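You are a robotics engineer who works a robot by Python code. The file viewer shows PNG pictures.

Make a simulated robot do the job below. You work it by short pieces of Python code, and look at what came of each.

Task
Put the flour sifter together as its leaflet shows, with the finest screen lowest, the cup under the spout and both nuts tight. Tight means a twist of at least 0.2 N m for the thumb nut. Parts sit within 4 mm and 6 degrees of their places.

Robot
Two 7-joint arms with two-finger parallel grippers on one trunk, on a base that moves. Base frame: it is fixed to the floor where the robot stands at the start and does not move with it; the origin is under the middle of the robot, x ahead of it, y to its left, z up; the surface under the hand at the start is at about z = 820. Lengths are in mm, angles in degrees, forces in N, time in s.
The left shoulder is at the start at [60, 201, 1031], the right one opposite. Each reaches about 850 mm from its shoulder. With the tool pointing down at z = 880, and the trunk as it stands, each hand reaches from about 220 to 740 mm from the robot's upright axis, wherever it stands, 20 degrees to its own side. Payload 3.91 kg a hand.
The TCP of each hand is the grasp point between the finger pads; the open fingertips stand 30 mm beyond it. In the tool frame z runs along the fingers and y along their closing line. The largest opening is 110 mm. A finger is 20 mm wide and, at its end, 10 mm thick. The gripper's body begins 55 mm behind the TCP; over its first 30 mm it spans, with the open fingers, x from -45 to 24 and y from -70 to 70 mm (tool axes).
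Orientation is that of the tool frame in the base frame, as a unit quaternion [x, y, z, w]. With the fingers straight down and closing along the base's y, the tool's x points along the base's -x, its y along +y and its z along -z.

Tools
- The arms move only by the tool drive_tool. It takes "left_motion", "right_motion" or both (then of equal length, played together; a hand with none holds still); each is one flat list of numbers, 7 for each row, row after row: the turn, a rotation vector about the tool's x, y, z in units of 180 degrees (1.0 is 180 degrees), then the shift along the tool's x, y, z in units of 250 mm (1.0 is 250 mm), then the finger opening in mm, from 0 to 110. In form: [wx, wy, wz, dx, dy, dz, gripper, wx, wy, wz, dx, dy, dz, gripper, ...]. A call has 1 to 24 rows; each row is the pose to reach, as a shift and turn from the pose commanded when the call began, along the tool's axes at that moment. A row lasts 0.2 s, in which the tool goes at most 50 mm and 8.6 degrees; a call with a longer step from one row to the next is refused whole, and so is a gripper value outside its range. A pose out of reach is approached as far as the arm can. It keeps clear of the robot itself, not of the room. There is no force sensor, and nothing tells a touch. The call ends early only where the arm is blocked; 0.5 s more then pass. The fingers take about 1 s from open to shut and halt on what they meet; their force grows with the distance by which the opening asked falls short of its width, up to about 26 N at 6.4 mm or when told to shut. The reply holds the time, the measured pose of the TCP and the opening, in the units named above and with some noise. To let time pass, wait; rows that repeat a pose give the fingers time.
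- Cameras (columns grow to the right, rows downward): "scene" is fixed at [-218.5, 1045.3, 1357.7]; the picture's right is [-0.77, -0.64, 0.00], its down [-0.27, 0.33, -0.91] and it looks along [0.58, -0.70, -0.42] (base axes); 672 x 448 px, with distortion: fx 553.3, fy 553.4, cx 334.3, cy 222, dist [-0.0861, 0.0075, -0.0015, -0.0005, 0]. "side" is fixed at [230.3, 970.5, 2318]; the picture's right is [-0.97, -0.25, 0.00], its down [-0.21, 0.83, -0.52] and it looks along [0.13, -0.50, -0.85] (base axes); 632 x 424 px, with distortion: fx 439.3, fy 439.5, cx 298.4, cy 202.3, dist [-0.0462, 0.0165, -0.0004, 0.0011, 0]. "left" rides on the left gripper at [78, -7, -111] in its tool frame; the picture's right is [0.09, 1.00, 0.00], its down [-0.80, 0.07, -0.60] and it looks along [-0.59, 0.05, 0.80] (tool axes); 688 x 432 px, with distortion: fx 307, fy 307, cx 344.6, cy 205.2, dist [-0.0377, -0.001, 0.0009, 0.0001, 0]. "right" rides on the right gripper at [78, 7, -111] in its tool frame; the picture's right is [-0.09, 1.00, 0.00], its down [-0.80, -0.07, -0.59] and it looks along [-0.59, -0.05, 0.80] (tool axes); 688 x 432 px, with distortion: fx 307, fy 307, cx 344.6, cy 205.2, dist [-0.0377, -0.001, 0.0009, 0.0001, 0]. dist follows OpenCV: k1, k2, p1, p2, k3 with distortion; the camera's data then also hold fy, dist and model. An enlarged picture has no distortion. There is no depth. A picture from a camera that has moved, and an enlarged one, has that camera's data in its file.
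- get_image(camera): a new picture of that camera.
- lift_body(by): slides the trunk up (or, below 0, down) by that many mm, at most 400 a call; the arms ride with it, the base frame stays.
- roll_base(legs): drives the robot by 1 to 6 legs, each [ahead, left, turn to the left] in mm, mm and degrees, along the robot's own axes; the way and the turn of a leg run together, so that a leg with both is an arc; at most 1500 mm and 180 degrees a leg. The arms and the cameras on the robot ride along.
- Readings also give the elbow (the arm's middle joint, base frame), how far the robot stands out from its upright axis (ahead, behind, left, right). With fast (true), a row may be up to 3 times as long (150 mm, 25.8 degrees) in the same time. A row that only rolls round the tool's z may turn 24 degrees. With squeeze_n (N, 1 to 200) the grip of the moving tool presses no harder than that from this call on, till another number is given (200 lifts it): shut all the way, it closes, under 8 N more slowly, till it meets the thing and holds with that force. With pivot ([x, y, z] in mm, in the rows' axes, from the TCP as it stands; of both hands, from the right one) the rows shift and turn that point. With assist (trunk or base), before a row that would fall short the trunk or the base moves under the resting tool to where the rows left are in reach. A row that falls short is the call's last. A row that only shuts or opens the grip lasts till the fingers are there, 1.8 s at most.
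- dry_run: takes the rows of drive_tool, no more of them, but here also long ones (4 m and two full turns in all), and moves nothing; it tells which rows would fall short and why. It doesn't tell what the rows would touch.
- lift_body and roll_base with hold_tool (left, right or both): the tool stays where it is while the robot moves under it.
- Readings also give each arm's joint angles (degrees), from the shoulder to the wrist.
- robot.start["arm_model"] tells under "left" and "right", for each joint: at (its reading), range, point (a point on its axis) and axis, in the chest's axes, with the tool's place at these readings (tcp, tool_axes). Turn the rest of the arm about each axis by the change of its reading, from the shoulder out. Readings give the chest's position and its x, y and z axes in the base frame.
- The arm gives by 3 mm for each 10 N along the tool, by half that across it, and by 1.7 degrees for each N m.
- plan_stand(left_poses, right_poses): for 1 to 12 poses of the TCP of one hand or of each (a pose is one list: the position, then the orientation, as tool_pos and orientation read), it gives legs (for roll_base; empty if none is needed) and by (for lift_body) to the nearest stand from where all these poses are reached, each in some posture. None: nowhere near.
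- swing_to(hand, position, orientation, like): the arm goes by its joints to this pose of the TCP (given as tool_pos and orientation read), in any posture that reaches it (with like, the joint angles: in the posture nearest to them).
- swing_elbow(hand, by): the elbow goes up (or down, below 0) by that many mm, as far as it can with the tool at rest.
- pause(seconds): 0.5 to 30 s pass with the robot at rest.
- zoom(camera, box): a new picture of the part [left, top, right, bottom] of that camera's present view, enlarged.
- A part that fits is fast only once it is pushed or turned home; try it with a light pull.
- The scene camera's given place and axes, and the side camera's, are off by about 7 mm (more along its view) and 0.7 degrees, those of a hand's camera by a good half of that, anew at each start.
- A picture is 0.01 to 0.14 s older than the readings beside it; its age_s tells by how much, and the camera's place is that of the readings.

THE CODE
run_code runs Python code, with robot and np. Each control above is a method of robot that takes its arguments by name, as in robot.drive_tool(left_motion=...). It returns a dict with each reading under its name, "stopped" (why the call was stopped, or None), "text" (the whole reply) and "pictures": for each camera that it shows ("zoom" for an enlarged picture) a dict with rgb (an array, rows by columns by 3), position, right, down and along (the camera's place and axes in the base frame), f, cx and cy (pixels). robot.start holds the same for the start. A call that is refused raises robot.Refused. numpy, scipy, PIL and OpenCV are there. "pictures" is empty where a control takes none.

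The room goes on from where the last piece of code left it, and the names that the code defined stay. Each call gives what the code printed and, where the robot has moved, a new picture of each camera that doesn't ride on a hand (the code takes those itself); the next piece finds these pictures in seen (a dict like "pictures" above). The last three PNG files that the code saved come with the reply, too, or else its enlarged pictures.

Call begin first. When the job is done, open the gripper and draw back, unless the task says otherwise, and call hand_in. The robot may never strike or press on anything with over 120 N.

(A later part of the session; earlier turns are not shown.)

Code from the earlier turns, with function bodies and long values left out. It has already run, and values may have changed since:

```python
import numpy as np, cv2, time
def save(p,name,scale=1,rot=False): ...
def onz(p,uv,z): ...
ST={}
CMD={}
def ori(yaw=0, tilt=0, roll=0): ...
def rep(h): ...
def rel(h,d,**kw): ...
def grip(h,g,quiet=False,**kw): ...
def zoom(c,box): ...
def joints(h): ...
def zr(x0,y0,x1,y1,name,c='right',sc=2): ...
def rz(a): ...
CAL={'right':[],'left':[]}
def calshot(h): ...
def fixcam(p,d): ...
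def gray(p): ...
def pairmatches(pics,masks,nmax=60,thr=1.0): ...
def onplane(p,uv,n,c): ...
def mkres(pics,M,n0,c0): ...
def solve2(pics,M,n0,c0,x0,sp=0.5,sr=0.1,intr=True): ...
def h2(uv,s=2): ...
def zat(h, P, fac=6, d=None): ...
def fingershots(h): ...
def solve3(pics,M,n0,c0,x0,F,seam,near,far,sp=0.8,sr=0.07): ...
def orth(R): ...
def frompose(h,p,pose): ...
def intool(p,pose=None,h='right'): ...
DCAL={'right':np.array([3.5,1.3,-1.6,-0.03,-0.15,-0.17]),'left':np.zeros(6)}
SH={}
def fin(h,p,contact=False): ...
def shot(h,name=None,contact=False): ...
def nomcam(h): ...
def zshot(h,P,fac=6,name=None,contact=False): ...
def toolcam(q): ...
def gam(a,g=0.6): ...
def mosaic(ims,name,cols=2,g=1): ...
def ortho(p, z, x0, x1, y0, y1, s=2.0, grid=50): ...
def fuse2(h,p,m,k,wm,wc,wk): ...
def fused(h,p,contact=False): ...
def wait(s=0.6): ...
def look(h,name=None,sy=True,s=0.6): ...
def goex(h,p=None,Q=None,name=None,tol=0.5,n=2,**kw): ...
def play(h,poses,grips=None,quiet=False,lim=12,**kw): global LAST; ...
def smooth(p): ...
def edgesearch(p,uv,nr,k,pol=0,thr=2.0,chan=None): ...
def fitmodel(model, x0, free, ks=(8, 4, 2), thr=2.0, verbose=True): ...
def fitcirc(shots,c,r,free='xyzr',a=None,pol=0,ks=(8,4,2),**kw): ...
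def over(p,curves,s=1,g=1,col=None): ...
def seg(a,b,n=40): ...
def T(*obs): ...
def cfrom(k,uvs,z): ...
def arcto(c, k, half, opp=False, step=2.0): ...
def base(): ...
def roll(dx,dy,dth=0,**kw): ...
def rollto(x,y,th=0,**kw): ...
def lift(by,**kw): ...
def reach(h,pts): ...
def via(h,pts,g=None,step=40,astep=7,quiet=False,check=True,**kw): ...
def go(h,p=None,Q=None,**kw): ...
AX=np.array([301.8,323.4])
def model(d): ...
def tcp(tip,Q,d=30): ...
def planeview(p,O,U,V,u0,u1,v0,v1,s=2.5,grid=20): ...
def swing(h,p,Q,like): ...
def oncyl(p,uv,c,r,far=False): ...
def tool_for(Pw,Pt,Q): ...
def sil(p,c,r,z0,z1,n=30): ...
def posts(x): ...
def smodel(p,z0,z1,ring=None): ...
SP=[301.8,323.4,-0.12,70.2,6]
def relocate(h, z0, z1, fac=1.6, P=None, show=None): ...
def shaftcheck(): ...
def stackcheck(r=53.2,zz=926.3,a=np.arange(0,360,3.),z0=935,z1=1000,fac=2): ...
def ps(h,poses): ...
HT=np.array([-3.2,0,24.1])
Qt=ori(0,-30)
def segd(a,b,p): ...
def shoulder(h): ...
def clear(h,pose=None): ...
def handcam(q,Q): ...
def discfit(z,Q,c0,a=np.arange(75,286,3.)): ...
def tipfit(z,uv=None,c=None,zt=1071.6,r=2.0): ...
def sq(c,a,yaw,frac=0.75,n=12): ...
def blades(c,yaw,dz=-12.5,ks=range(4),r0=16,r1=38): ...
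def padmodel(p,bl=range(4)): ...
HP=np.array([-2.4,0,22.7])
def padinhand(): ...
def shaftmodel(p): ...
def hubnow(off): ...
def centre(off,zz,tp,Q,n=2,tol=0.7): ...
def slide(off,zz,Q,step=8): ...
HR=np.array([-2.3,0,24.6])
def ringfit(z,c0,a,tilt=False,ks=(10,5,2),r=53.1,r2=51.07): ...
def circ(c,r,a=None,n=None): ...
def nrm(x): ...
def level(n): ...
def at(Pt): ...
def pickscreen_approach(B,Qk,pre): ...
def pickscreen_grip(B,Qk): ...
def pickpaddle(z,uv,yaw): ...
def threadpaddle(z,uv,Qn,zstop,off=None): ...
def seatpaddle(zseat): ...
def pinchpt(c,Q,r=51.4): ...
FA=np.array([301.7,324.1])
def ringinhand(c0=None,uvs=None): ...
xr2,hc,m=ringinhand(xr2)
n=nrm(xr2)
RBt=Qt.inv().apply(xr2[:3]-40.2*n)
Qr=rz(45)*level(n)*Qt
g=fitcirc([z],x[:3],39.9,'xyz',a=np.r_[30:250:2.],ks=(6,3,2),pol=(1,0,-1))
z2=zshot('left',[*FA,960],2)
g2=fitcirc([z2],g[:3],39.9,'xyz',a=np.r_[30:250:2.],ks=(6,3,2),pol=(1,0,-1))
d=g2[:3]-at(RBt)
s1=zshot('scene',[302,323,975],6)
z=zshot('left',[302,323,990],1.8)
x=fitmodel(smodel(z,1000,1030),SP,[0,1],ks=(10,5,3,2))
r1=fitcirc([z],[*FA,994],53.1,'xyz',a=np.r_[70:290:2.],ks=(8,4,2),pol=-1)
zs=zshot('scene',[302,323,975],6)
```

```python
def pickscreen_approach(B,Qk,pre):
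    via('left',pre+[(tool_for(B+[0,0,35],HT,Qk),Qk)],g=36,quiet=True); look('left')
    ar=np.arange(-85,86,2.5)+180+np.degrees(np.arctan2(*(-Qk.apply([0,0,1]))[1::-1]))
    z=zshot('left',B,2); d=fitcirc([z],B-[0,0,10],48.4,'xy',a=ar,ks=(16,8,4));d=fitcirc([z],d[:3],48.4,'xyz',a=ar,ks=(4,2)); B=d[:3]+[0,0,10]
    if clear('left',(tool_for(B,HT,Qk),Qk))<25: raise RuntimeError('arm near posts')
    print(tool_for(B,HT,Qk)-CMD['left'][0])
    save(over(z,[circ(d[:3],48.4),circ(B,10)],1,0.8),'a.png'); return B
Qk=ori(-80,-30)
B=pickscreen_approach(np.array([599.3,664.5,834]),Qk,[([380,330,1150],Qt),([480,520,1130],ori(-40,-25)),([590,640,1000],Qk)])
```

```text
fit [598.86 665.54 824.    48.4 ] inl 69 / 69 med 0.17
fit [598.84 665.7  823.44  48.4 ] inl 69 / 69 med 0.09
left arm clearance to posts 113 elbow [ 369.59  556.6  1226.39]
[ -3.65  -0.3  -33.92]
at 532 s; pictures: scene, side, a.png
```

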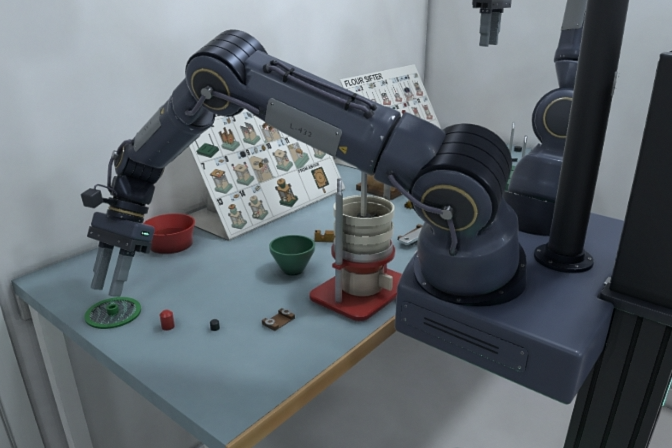

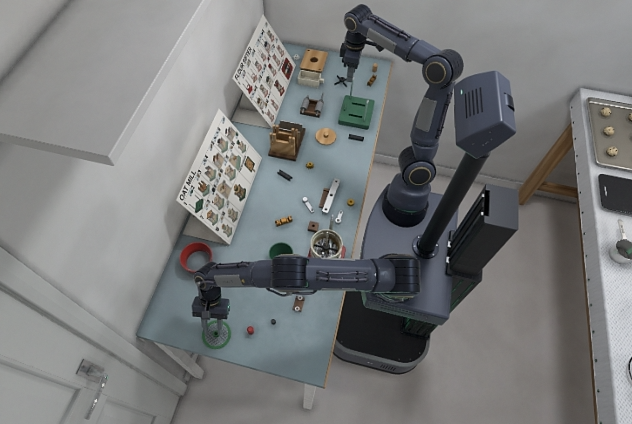

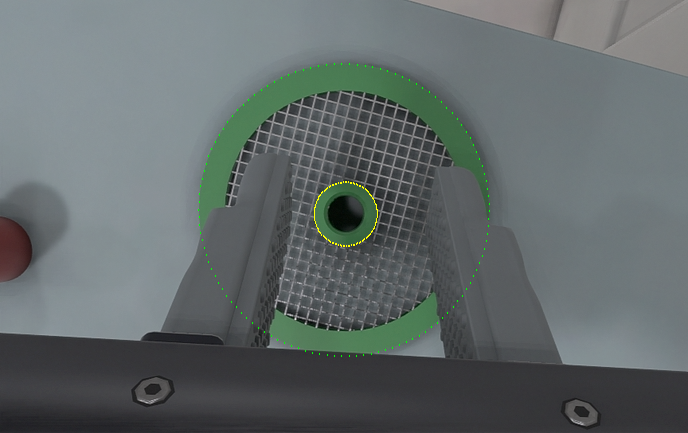

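```python
x,a=pickscreen_grip(B,Qk); SO=x[:3]
assert np.linalg.norm(SO-Qt.apply(HT))<3.5
via('left',[(CMD['left'][0]+[0,0,130],None),([470,520,1160],ori(-40,-28)),(np.array([*AX,1110])-SO+[50,30,20],Qt),(np.array([301,324.5,1100])-SO,Qt)],step=30,quiet=True)
look('left'); z=zshot('left',hubnow(SO),6)
mosaic([a,over(z,[circ([301,324.5,1071.6],2)],1,0.8)],'a.png')
```

```text
fit [597.61 665.34 824.33  48.4 ] inl 77 / 77 med 0.09
left pos [600.3 655.4 856.3] err [ 1.08 -0.8  -0.51] rot err [-0.36 -0.32 -0.16] w 18.5 t 535.9
fit [ -9.87  -0.12 -22.54   0.34   0.21] inl 170 / 243 med 0.12
width 18.5
at 545 s; pictures: scene, side, a.png
```

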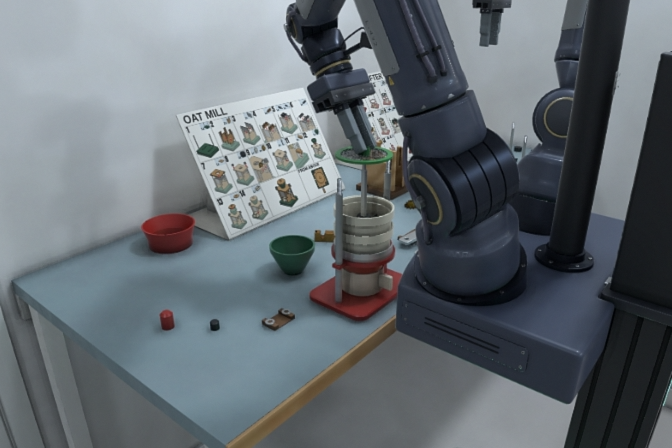

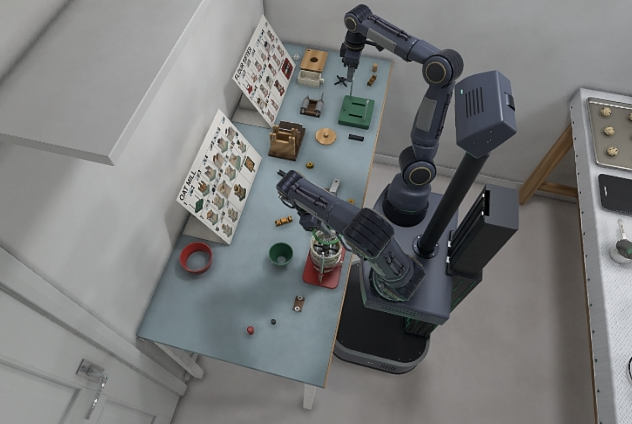

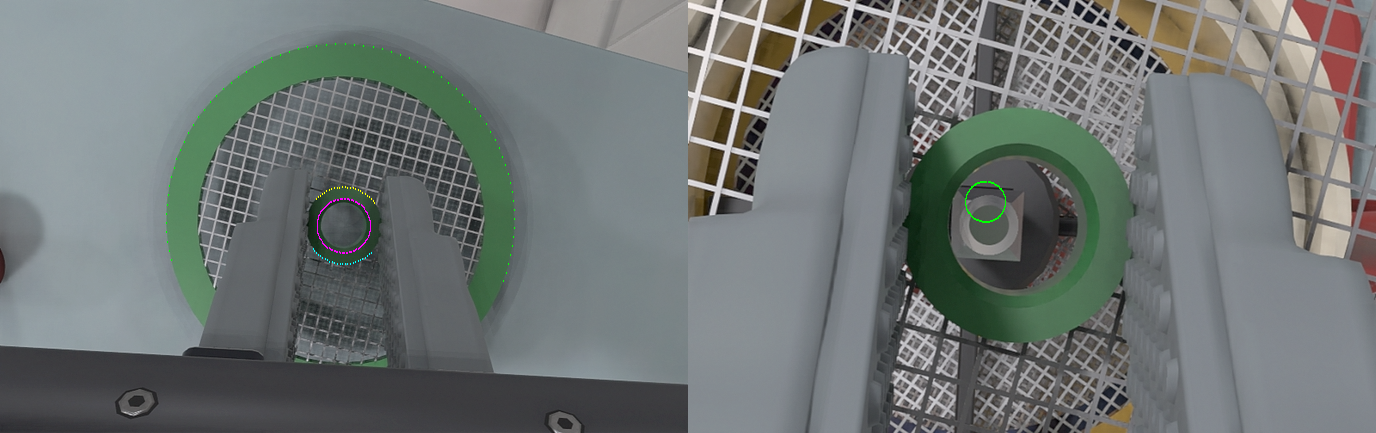

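```python
tp=tipfit(z,(302,225))
tp,d,z=centre(SO,1090,tp,Qt,n=1,tol=1.4)
assert np.linalg.norm(d)<1.9
z0=CMD['left'][0][2]
rel('left',[d[0]*.6,d[1]*.6,-8],step=4,quiet=True); rel('left',[0,0,-30],step=4,quiet=True); look('left'); print(hubnow(SO)); assert CMD['left'][0][2]<z0-35
slide(SO,1016,Qt)
z=zshot('left',hubnow(SO),1.5); x=fitmodel(smodel(z,1008,1035),SP,[0,1],ks=(10,5,3,2)); e=hubnow(SO)[:2]-x[:2]; print('hub-stand',e)
assert np.linalg.norm(e)<3
dz=999.3-hubnow(SO)[2]
rel('left',[(0.2-e[0])*.8,(0.5-e[1])*.8,dz+9],step=4,quiet=True); rel('left',[0,0,-9],step=2.5,quiet=True); wait(); rep('left')
grip('left',34,quiet=True); wait()
rel('left',[6,0,25],step=8,quiet=True); rel('left',[25,0,35],step=15,quiet=True)
look('left'); z=zshot('left',[302,323,990],1.8)
x=fitmodel(smodel(z,1000,1030),SP,[0,1],ks=(10,5,3,2))
r1=fitcirc([z],[*FA,994],53.1,'xyz',a=np.r_[70:290:2.],ks=(8,4,2),pol=-1)
g=fitcirc([z],[*r1[:2],987.5],39.9,'xyz',a=np.r_[70:290:2.],ks=(4,3,2),pol=(-.5,1,-.5))
mosaic([zshot('scene',[302,323,990],6),over(z,[circ(r1[:3],53.1),circ(g[:3],39.9)])],'a.png',g=0.8)
```

```text
fit [ 303.34  325.   1071.6     2.  ] inl 120 / 120 med 0.06
fit [ 303.97  324.07 1071.6     2.  ] inl 114 / 120 med 0.11
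tip-hub [-0.76 -0.2 ] hub z 1091.720244086511
[ 303.56  323.28 1053.82]
hub [ 299.96  323.24 1016.87]
fit [301.26 324.22  -0.12  70.2    6.  ] inl 117 / 120 med 0.11
hub-stand [-1.3  -0.98]
left pos [ 312.1  325.2 1020.8] err [ 1.    0.64 -1.01] rot err [ 0.01  0.1  -0.01] w 18.6 t 554.3
fit [301.73 324.97  -0.12  70.2    6.  ] inl 120 / 120 med 0.09
fit [301.61 326.34 993.72  53.1 ] inl 109 / 110 med 0.12
fit [301.45 326.62 986.76  39.9 ] inl 108 / 110 med 0.11
at 559 s; pictures: scene, side, a.png
```

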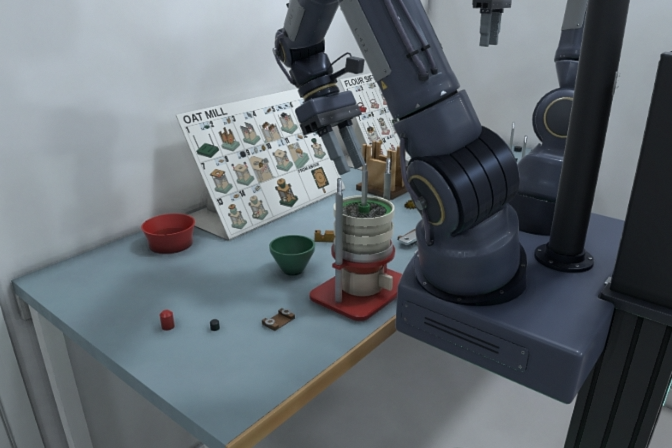

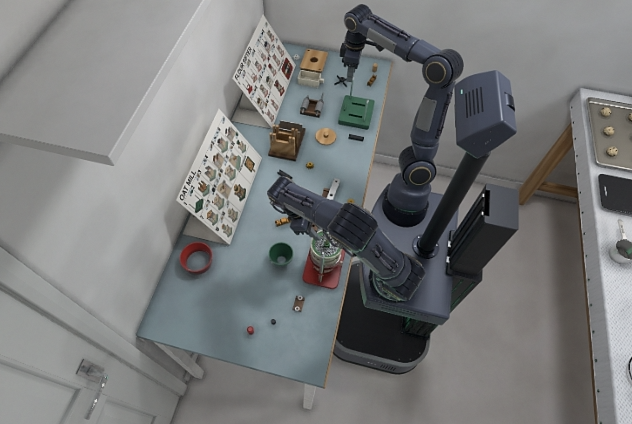

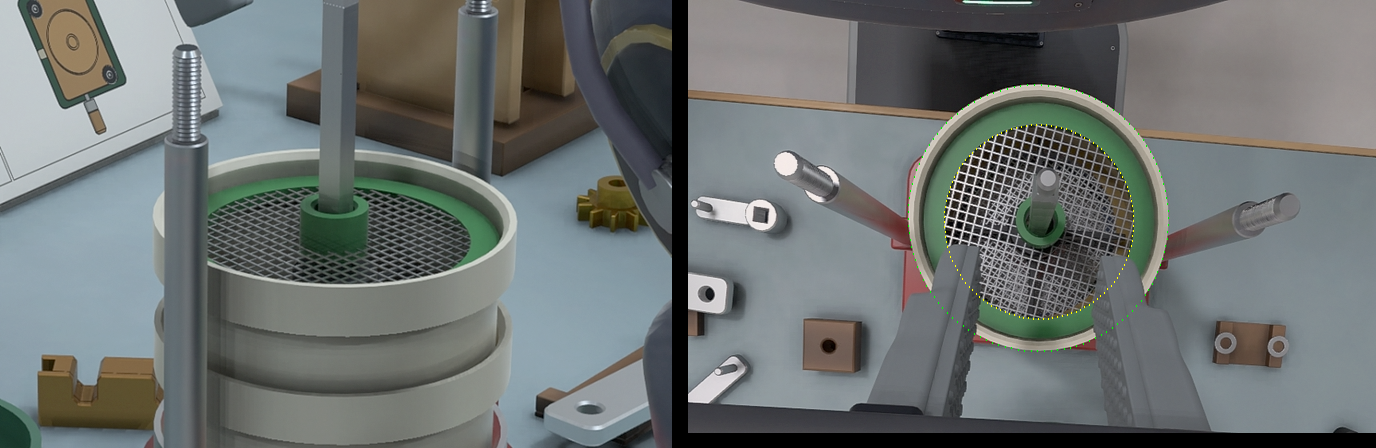

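```python
print('table right edge',onz(SH['s1'],np.array([(687-545,431-228),(687-620,431-425)]),820))
p=CAL['right'][1]; p=fixcam(p,DCAL['right']); print('nut',onz(p,(687-1101/2,431-741/2),832),'corner',onz(p,(687-1120/2,431-711/2),820))
n=np.array([-0.866,0,0.5]);c=n@np.array([670,0,821]); print('leaflet right edge',onplane(p,np.array([(687-990/2,431-407/2),(687-1083/2,431-860/2)]),n,c))
via('left',[(CMD['left'][0]+[20,0,110],None),([370,440,1230],ori(0,0))],quiet=True)
go('right',[380,110,1230],ori(0,0),quiet=True); joints('right'); joints('left'); base()
```

```text
table right edge [[ 558.22 -829.25  820.  ]
 [ 266.78 -828.12  820.  ]]
nut [ 816.04 -768.47  832.  ] corner [ 860.26 -820.27  820.  ]
leaflet right edge [[ 820.69 -671.08 1082.  ]
 [ 695.49 -663.18  865.14]]
right [-36.5, 9.7, -8.9, 94.0, -16.3, 86.2, 30.0] elbow [110.5, -44.0, 1455.3] chest [5.3, 239.4, 1129.9]
left [-19.8, 2.1, -0.9, 97.5, -19.1, 87.1, 21.2] elbow [78.9, 553.1, 1448.5] chest [5.3, 239.4, 1129.9]
base [4.2, 239.1, -0.4] trunk [-574.0, 16.0] out [428.0, 287.0, 385.0, 356.0]
at 563 s; pictures: scene, side
```

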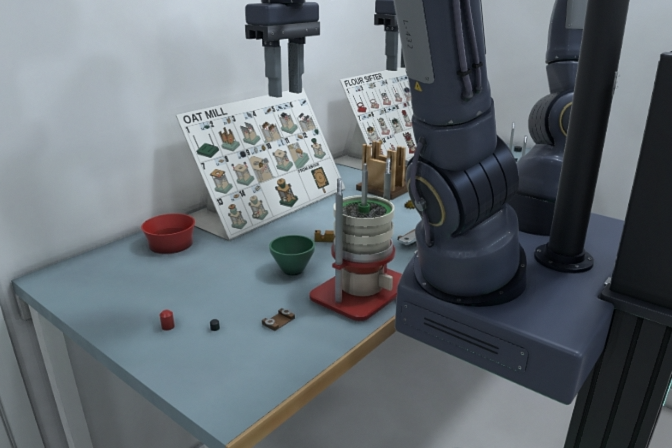

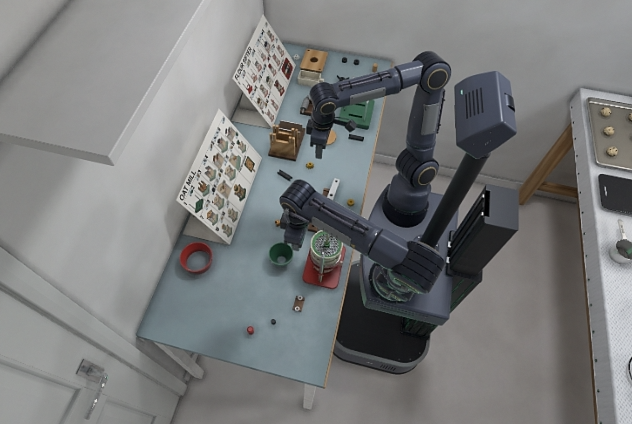

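```python
rollto(25,-410)
go('right',[600,-690,1080],ori(-15,25),g=50,quiet=True); look('right','n1'); joints('right'); base()
z=zshot('right',[800,-760,830],2.2,'n1z')
mosaic([SH['n1']['rgb'][::-1,::-1],z],'a.png',g=0.9)
```

```text
base [29.1, -412.3, 0.5] trunk [-574.0, 16.0] out [428.0, 287.0, 385.0, 356.0]
right [-14.2, 27.4, -20.8, 92.9, -23.8, 36.7, 25.0] elbow [246.0, -674.3, 1426.7] chest [33.3, -411.2, 1129.6]
base [29.1, -412.3, 0.5] trunk [-574.0, 16.0] out [596.0, 287.0, 385.0, 337.0]
at 570 s; pictures: scene, side, a.png
```

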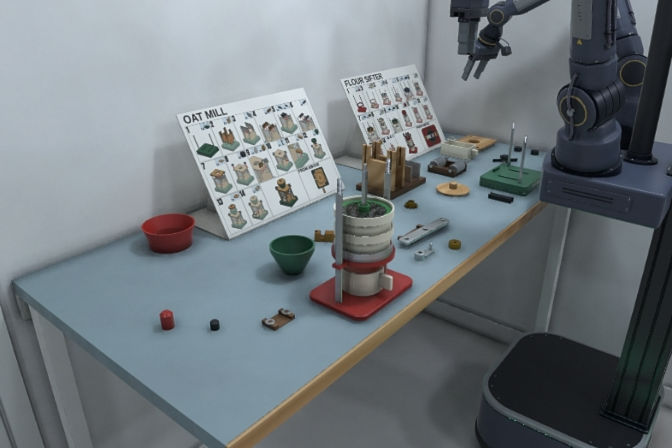

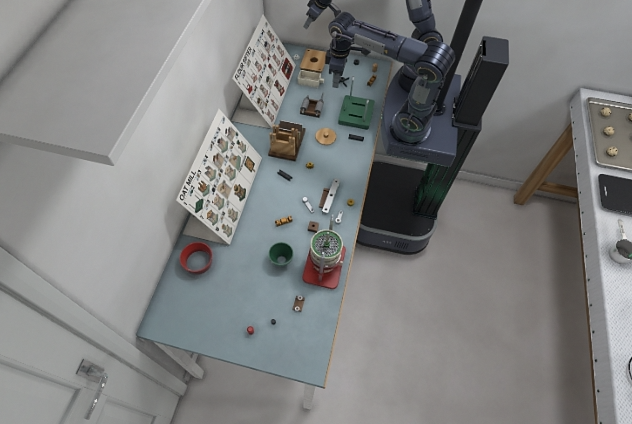

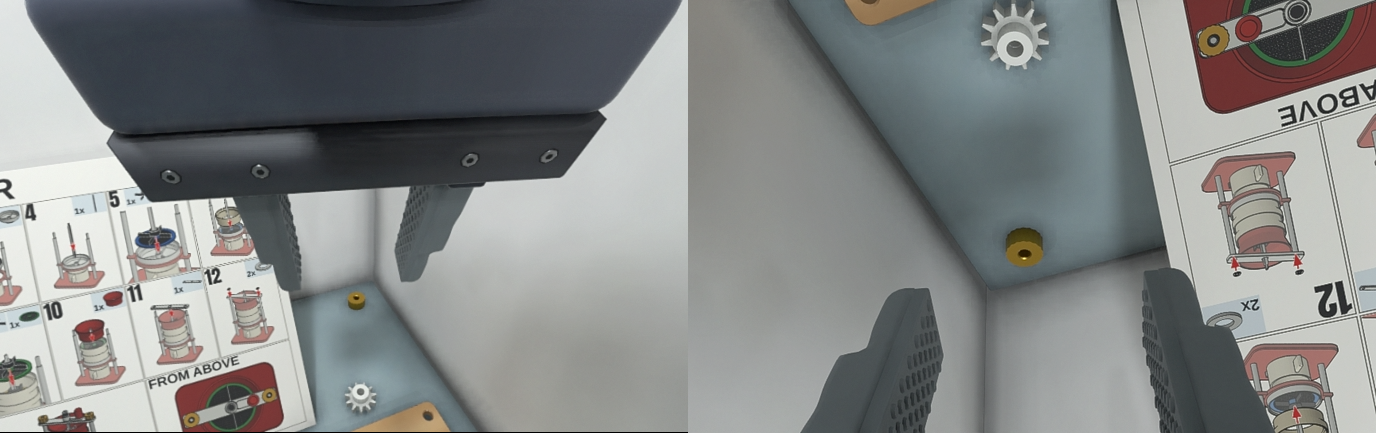

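```python
N2=onz(z,(337,254),833); print('nut',N2,'gear',onz(z,(326,47),838),'corner',onz(z,(299,289),820),'edge',onz(z,(120,25),820))
print('leaflet edge',onplane(z,np.array([(430,20),(478,245)]),n,c))
HN=np.array([-3.0,0,0])
for Q in(ori(-14,35),ori(-14,45)):
    tip=N2-[0,0,4]
    print(reach('right',[(tcp(tip,Q,130),Q),(tcp(tip,Q,27),Q)]), 'wrist',tcp(tip,Q,232))
print(ST['right_elbow'])
```

```text
nut [ 822.19 -774.62  833.  ] gear [ 675.27 -722.22  838.  ] corner [ 861.91 -822.44  820.  ] edge [ 638.06 -819.07  820.  ]
leaflet edge [[ 680.24 -670.1   838.74]
 [ 735.74 -669.2   934.87]]
(True, 'every row is in reach') wrist [ 693.07 -742.42 1019.04]
(True, 'every row is in reach') wrist [ 663.01 -734.93  993.05]
[246.0, -674.3, 1426.7]
at 570 s; pictures: scene, side
```

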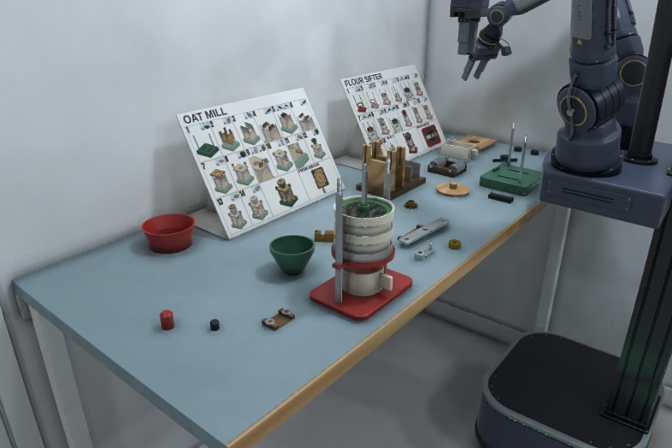

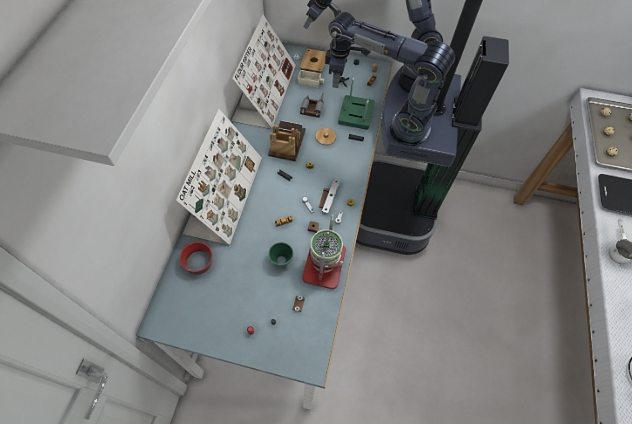

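```python
Qn2=ori(-25,40); HN=np.array([2.2,0,22.2])
Pn=tool_for(N2,HN,Qn2)
via('right',[(Pn-Qn2.apply([0,0,170]),Qn2),(Pn-Qn2.apply([0,0,60]),Qn2)],g=42,step=20,quiet=True); look('right','n2'); joints('right'); base()
z2=zshot('right',N2,4,'n2z')
mosaic([SH['n2']['rgb'][::-1,::-1],over(z2,[circ(N2,13.5),circ(N2-[0,0,12.5],13.5)]),zshot('side',[760,-740,900],5),zshot('scene',[760,-740,900],6)],'a.png',g=0.9)
```

```text
right [-0.7, 70.0, -27.4, 55.9, -23.9, 16.2, 39.6] elbow [410.1, -646.0, 1242.3] chest [34.0, -410.8, 1130.0]
base [29.1, -412.3, 0.5] trunk [-574.0, 16.0] out [780.0, 287.0, 385.0, 394.0]
at 574 s; pictures: scene, side, a.png
```

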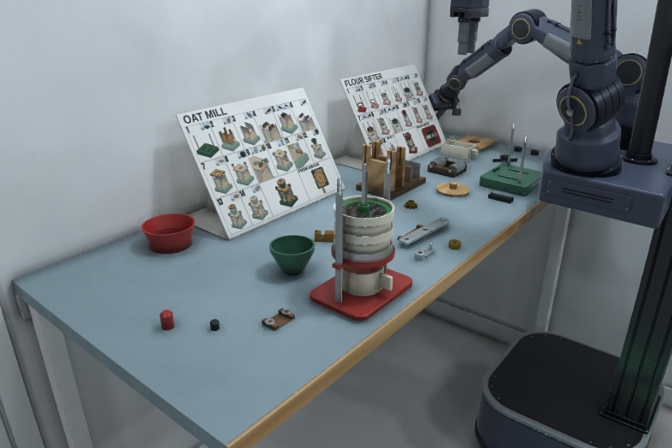

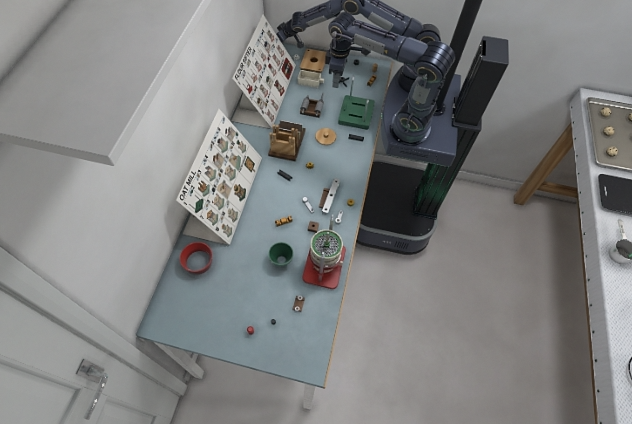

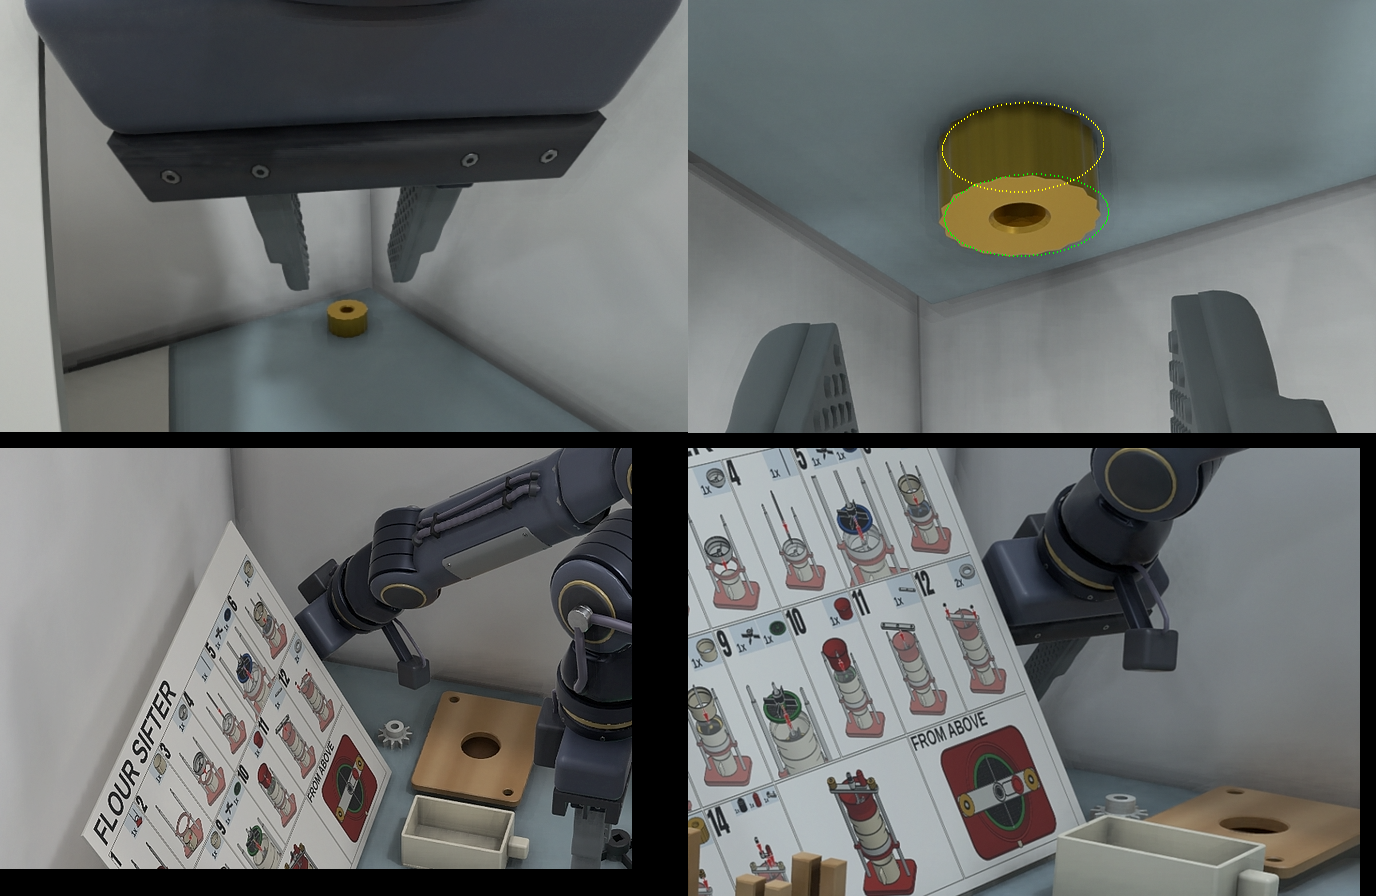

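```python
def boxpts(x0,x1,y0,y1,z0,z1,s=3):
    g=[np.linspace(a,b,max(2,int((b-a)/s)+1)) for a,b in((x0,x1),(y0,y1),(z0,z1))]
    P=np.stack(np.meshgrid(*g,indexing='ij'),-1);m=np.zeros(P.shape[:3],bool);m[[0,-1]]=True;m[:,[0,-1]]=True;m[:,:,[0,-1]]=True
    return P[m]
def gripperpts(h,w):
    cy=7 if h=='right' else -7
    cyl=np.vstack([circ([0,0,zz],37,np.arange(0,360,8.)) for zz in np.arange(-170,-99,5.)])
    sph=np.vstack([circ([0,0,-205+zz],np.sqrt(55**2-zz**2),np.arange(0,360,10.)) for zz in np.arange(-35,36,7.)])
    return dict(body=boxpts(-24,24,-55,55,-100,-55),bump=boxpts(-45,-24,-18,18,-100,-55),cam=boxpts(69,102,cy-14,cy+14,-139,-104),flange=cyl,wrist=sph,
        f=np.vstack([boxpts(-10,10,w/2,w/2+15,-55,30),boxpts(-10,10,-w/2-15,-w/2,-55,30)]))
print('edge now',onplane(SH['n2'],np.array([(687-40,431-40),(687-60,431-350)]),n,c), onz(SH['n2'],np.array([(687-169,431-346),(687-170,431-428)]),821))
def leafclear(t,Q):
    out={}
    for k,P in gripperpts('right',42).items():
        W=Q.apply(P)+t; dn=np.maximum(np.abs(W@n-c+1.5)-1.5,0); dy=np.maximum(-669-W[:,1],0)
        out[k]=(round(float(np.hypot(dn,dy).min()),1),round(float((W[:,1]+821).min()),1))
    return out
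t,Q=CMD['right']; print('now',leafclear(t,Q))
for yaw in(-25,-21):
    Q2=ori(yaw,40);P2=tool_for(N2+[0,-1,0],HN,Q2)
    for s_ in(60,45,30,15,0): print(yaw,s_,leafclear(P2-Q2.apply([0,0,s_]),Q2))
```

```text
edge now [[ 749.44 -668.4   958.59]
 [ 718.35 -669.09  904.74]] [[ 860.39 -669.93  821.  ]
 [ 791.25 -670.11  821.  ]]
now {'body': (6.9, 23.6), 'bump': (53.7, 50.4), 'cam': (51.6, 110.4), 'flange': (32.1, 58.0), 'wrist': (77.6, 67.4), 'f': (37.5, 21.9)}
-25 60 {'body': (6.8, 24.3), 'bump': (53.6, 51.1), 'cam': (52.8, 111.2), 'flange': (32.6, 58.6), 'wrist': (79.0, 67.7), 'f': (36.2, 23.0)}
-25 45 {'body': (6.8, 20.3), 'bump': (54.1, 47.0), 'cam': (41.9, 107.2), 'flange': (28.8, 54.5), 'wrist': (66.5, 63.6), 'f': (45.9, 18.9)}
-25 30 {'body': (8.5, 16.2), 'bump': (57.5, 42.9), 'cam': (33.4, 103.1), 'flange': (28.8, 50.4), 'wrist': (54.4, 59.6), 'f': (57.3, 14.8)}
-25 15 {'body': (19.5, 12.1), 'bump': (63.3, 38.8), 'cam': (26.0, 99.0), 'flange': (28.8, 46.4), 'wrist': (43.0, 55.5), 'f': (69.7, 10.8)}
-25 0 {'body': (32.8, 8.0), 'bump': (71.4, 34.8), 'cam': (22.0, 94.9), 'flange': (28.8, 42.3), 'wrist': (33.1, 51.4), 'f': (82.5, 6.7)}
-21 60 {'body': (14.0, 18.4), 'bump': (59.6, 47.2), 'cam': (61.4, 100.1), 'flange': (40.6, 50.8), 'wrist': (86.0, 56.1), 'f': (40.0, 20.4)}
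-21 45 {'body': (14.0, 15.0), 'bump': (59.7, 43.8), 'cam': (51.3, 96.6), 'flange': (36.2, 47.3), 'wrist': (73.6, 52.6), 'f': (47.7, 17.0)}
-21 30 {'body': (14.3, 11.5), 'bump': (61.9, 40.3), 'cam': (43.4, 93.2), 'flange': (35.7, 43.9), 'wrist': (61.8, 49.1), 'f': (57.9, 13.5)}
-21 15 {'body': (20.1, 8.1), 'bump': (66.6, 36.9), 'cam': (36.8, 89.7), 'flange': (35.7, 40.4), 'wrist': (50.7, 45.7), 'f': (69.3, 10.1)}
-21 0 {'body': (31.3, 4.6), 'bump': (73.6, 33.4), 'cam': (32.6, 86.3), 'flange': (35.7, 37.0), 'wrist': (41.1, 42.2), 'f': (81.6, 6.6)}
at 574 s; pictures: none, as the robot has not moved
```

```python
N2=onz(z2,(332,216),833); print(N2)
Pn=tool_for(N2+[0,0,0.5],HN,Qn2)
go('right',Pn-Qn2.apply([0,0,12]),Qn2,g=40,step=8,quiet=True); look('right'); go('right',Pn,Qn2,step=4,quiet=True); wait(); rep('right')
a=zshot('right',N2,3)
grip('right',0); wait(); gzn=look('right',sy=False)['tool'][0][2]
rel('right',[0,0,6],step=3,quiet=True)
Q3=ori(-20,40)
via('right',[(Pn-Qn2.apply([0,0,30])+[0,0,2],ori(-22,40)),(Pn-Qn2.apply([0,0,60])+[0,-4,0],Q3),(Pn-Qn2.apply([0,0,170])+[0,-10,0],Q3)],step=8,quiet=True); look('right'); print(ST['right_width'],gzn)
mosaic([a,zshot('right',CMD['right'][0]+Q3.apply(HN),3)],'a.png',g=0.9)
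```

```text
[ 821.38 -775.34  833.  ]
right pos [ 809.7 -771.   852.4] err [-0.27 -0.98  0.48] rot err [-0.06 -0.23  0.05] w 39.7 t 578.1
right pos [ 809.3 -771.   852.4] err [-0.67 -0.98  0.48] rot err [-0.12  0.   -0.01] w 25.9 t 578.8
25.9 852.1674797850442
at 586 s; pictures: scene, side, a.png
```

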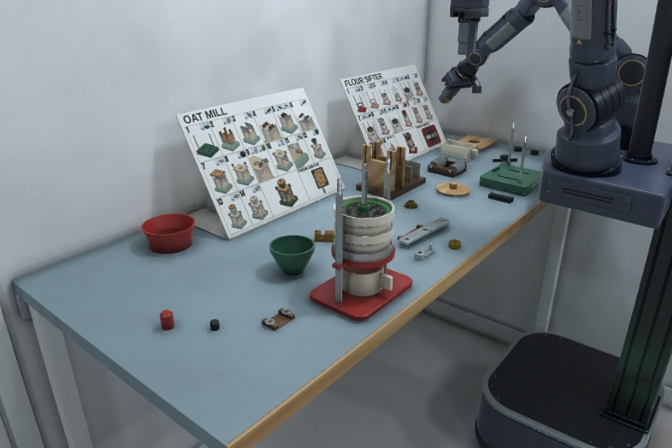

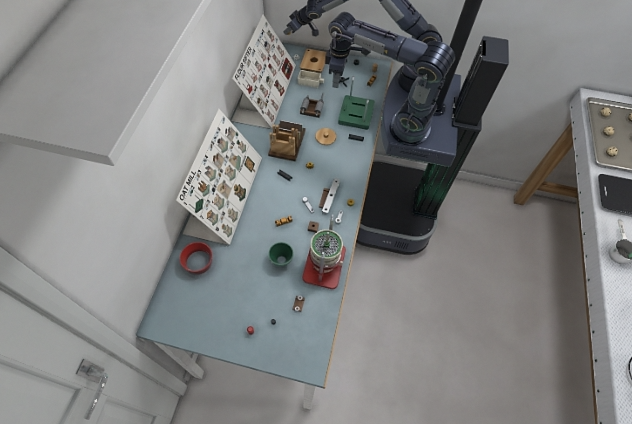

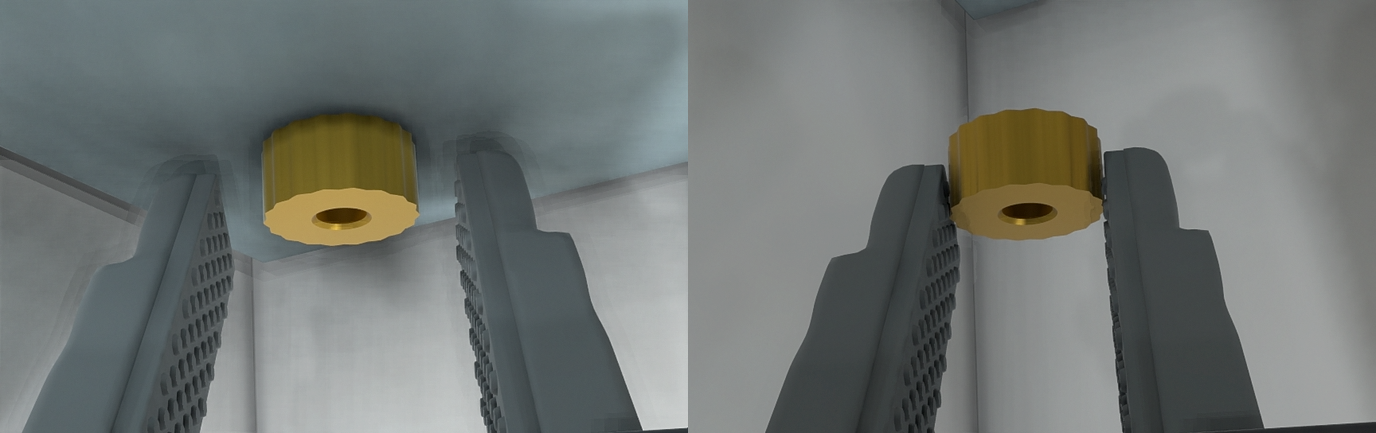

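```python
go('right',[660,-720,1170],ori(-12,40),step=25,quiet=True); joints('right'); base()
PA=np.array([427,-619,842.4]); Qk=ori(45,-30)
via('left',[([450,-400,1130],ori(25,-20)),([460,-540,1030],Qk),(tool_for(PA+[0,0,50],HP,Qk),Qk)],g=44,step=30,quiet=True)
look('left'); joints('left'); z=zshot('left',PA,3.5)
save(over(z,[m[1] for m in padmodel(z)(np.array([*PA,45,5.22,12.5]))],1,0.5),'a.png')
```

```text
right [-11.7, 25.0, -19.5, 83.1, -24.7, 32.3, 18.4] elbow [231.0, -689.0, 1426.5] chest [32.3, -411.4, 1130.3]
base [29.1, -412.3, 0.5] trunk [-574.0, 16.0] out [657.0, 287.0, 385.0, 369.0]
left [-34.5, 73.0, 3.4, 70.1, 12.6, 53.5, 75.0] elbow [355.4, -343.1, 1285.1] chest [32.7, -412.6, 1130.1]
at 593 s; pictures: scene, side, a.png
```

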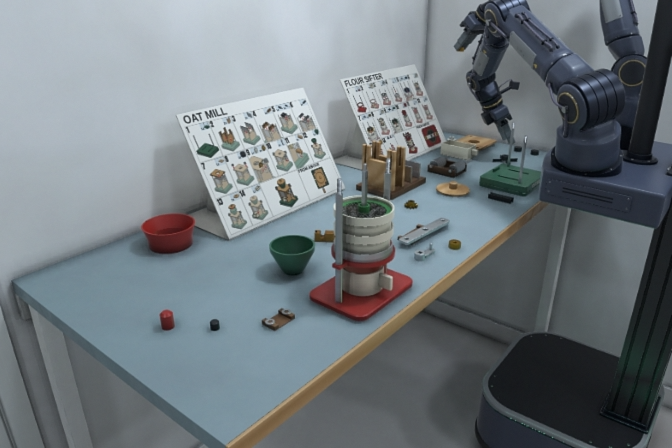

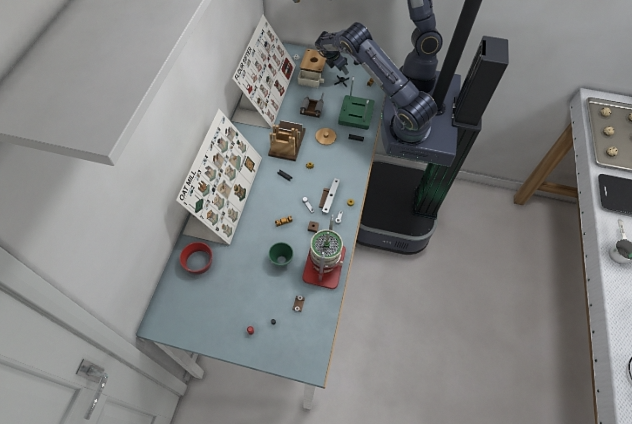

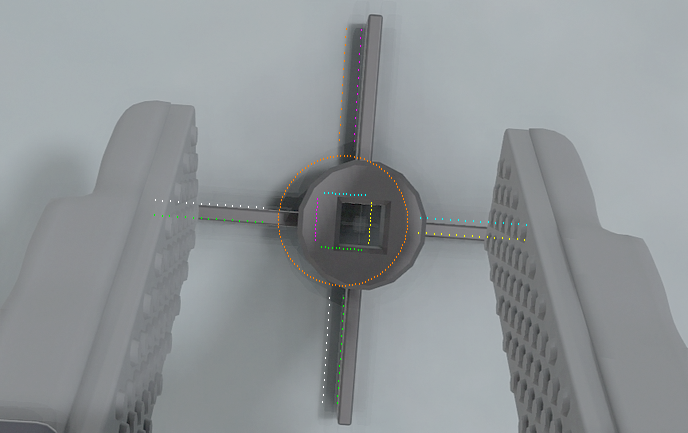

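```python
xp,a=pickpaddle(z,(362,225),45); PO=xp[:3]
via('left',[(CMD['left'][0]+[20,10,170],None),([450,-400,1150],ori(25,-30)),([400,-230,1200],Qt)],step=30,quiet=True)
go('right',[560,-600,1190],ori(0,40),step=25,quiet=True)
rollto(-50,35)
xp,hc=padinhand(); print(ST['right_width'],CMD['left'][0],CMD['right'][0])
mosaic([a,over(hc,[m[1] for m in padmodel(hc)(xp)],1,0.5)],'a.png')
```

```text
fit [ 424.86 -615.86  842.4    44.38    5.22   12.5 ] inl 199 / 228 med 0.28
fit [ 425.12 -616.19  842.4    44.27    5.22   12.5 ] inl 194 / 228 med 0.29
[  0.12  -1.61 -13.08]
left pos [ 432.  -608.   862.6] err [ 0.24  1.72 -0.66] rot err [-0.23  0.2   0.15] w 24.2 t 597.5
fit [ -9.8   -0.06 -20.86  -0.1    5.22  12.5 ] inl 156 / 198 med 0.29
width 23.9
base [-48.8, 40.6, 0.5] trunk [-574.0, 16.0] out [554.0, 287.0, 353.0, 351.0]
fit [ -9.73  -0.04 -20.86  -0.02   5.22  12.5 ] inl 157 / 198 med 0.31
25.9 [ 320.91  215.46 1201.65] [ 479.7  -157.93 1190.35]
at 611 s; pictures: scene, side, a.png
```

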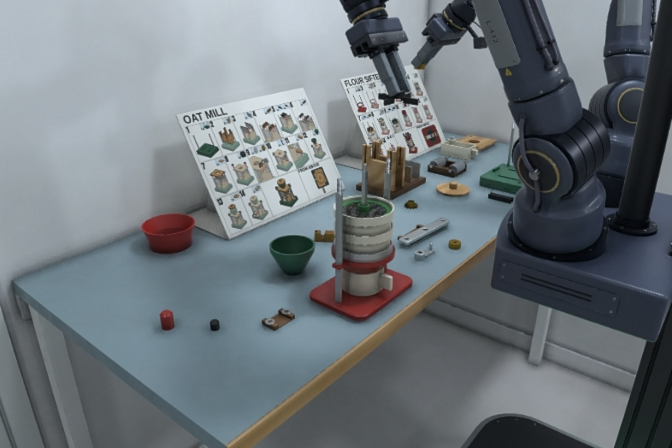

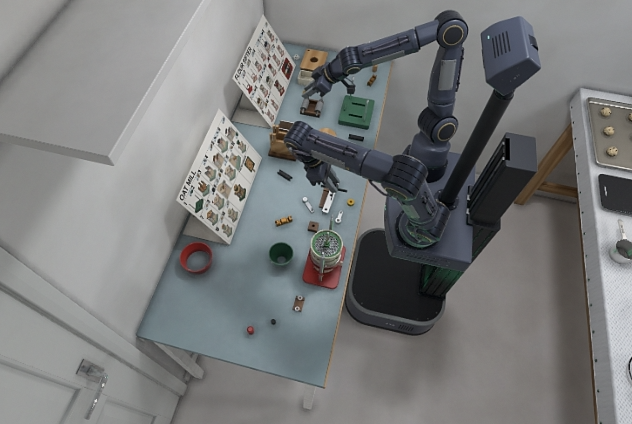

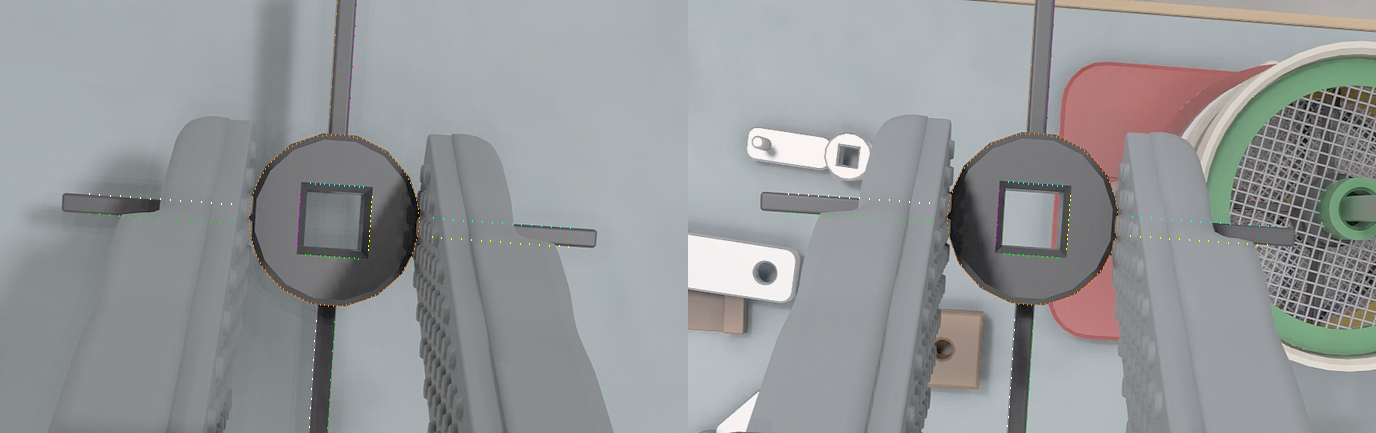

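```python
PO=xp[:3]
via('left',[(np.array([*AX,1135])-PO,Qt),(np.array([301.5,324.8,1102])-PO,Qt)],step=20,quiet=True)
look('left'); z=zshot('left',hubnow(PO),6)
save(over(z,[circ([301.5,324.8,1071.6],2)],1,0.6),'a.png')
```

```text
at 614 s; pictures: scene, side, a.png
```

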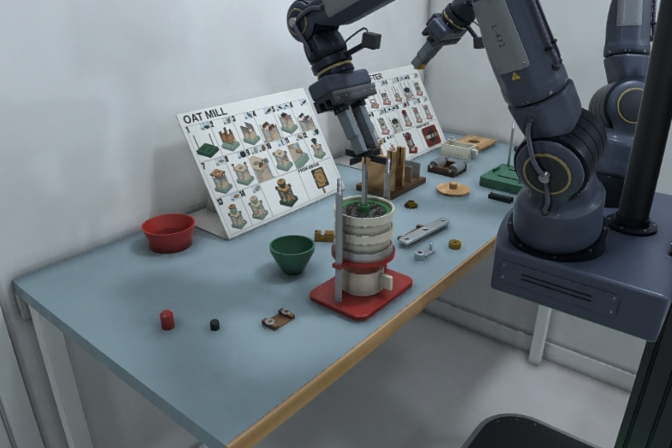

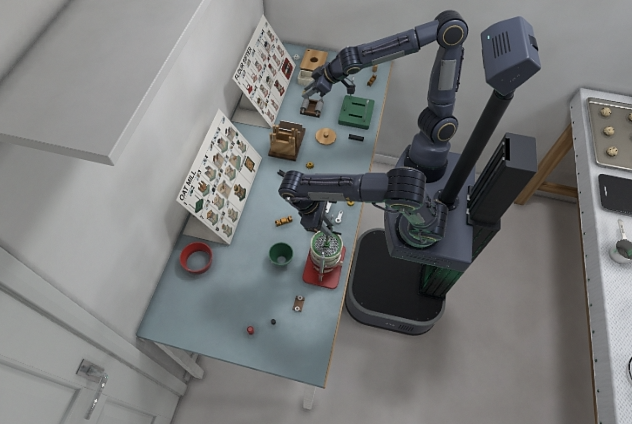

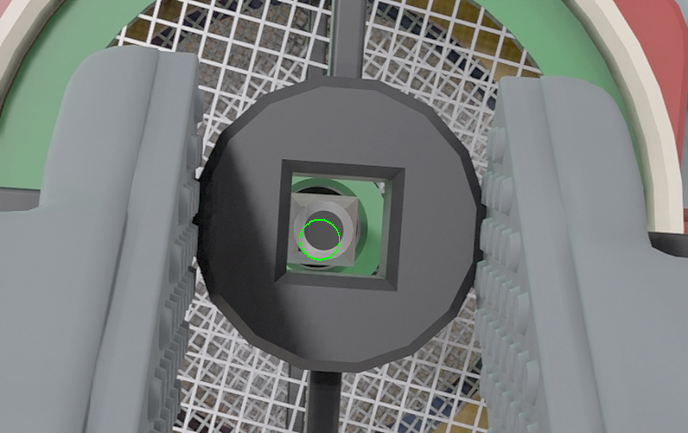

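```python
a=threadpaddle(z,(324,229),ori(0.6,-30),1027)
z=zshot('left',hubnow(PO),1.5); x=fitmodel(smodel(z,1008,1035),SP,[0,1],ks=(10,5,3,2)); e=hubnow(PO)[:2]-x[:2]; print('hub-stand',e)
assert np.linalg.norm(e)<3
rel('left',[(0-e[0])*.7,(0.8-e[1])*.7,-1],quiet=True)
seatpaddle(1010.4)
```

```text
fit [ 300.59  325.17 1071.6     2.  ] inl 120 / 120 med 0.06
fit [ 301.16  324.81 1071.6     2.  ] inl 119 / 120 med 0.07
tip-hub [-0.78  0.17] hub z 1090.6937370475457
fit [ 302.49  324.7  1071.6     2.  ] inl 120 / 120 med 0.21
[-1.05 -0.22 -3.9 ]
[ 300.43  324.92 1051.1 ]
hub [ 302.21  323.38 1027.05]
fit [301.28 324.25  -0.12  70.2    6.  ] inl 112 / 120 med 0.08
hub-stand [ 0.92 -0.87]
left pos [ 311.6  324.9 1037.6] err [ 0.28  0.23 -0.14] rot err [-0.    0.07  0.04] w 23.9 t 624.4
left pos [ 312.6  324.6 1033. ] err [ 1.28 -0.07  0.26] rot err [-0.    0.07  0.04] w 23.9 t 626.1
at 630 s; pictures: scene, side, a.png
```

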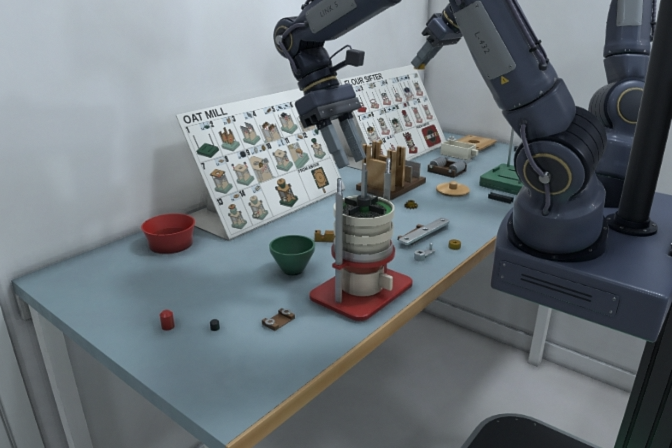

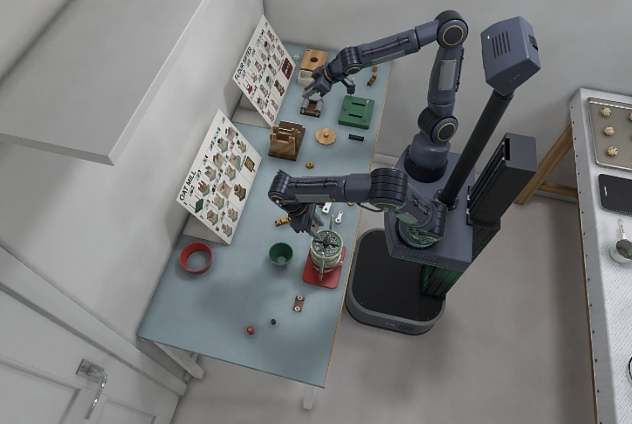

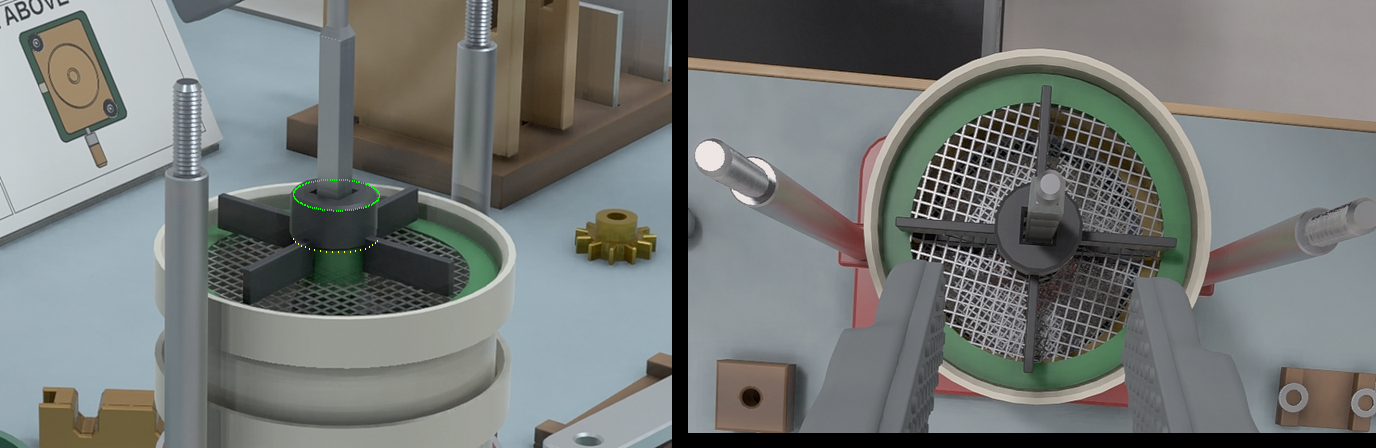

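```python
via('left',[(CMD['left'][0]+[20,0,90],None),([380,430,1200],ori(0,0))],quiet=True)
Q4=ori(25,40); NS=np.array([570,95,833.])
via('right',[([520,20,1120],Q4),(tool_for(NS+[0,0,100],HN,Q4),Q4),(tool_for(NS+[0,0,20],HN,Q4),Q4)],step=25,quiet=True); look('right'); joints('right')
Pn2=tool_for(NS,HN,Q4); Pn2[2]=gzn+0.3
go('right',Pn2,Q4,step=4,quiet=True); wait(); rep('right')
grip('right',44,quiet=True); wait()
go('right',CMD['right'][0]-Q4.apply([0,0,70]),step=15,quiet=True); look('right'); a=zshot('right',NS,4)
via('right',[([480,30,1120],ori(15,20)),([380,-120,1220],ori(0,0))],quiet=True); joints('right')
save(a,'a.png',rot=True)
```

```text
right [-35.9, 72.7, -24.6, 84.9, -26.8, -7.6, 31.3] elbow [272.8, -21.2, 1290.2] chest [-47.3, 35.9, 1130.2]
right pos [560.1  90.3 853.3] err [1.51 0.62 0.83] rot err [0.17 0.12 0.16] w 25.9 t 638.9
right [-31.6, 14.6, -13.1, 87.6, -15.9, 84.8, 21.7] elbow [86.8, -234.5, 1453.2] chest [-48.2, 34.9, 1128.5]
at 645 s; pictures: scene, side, a.png
```

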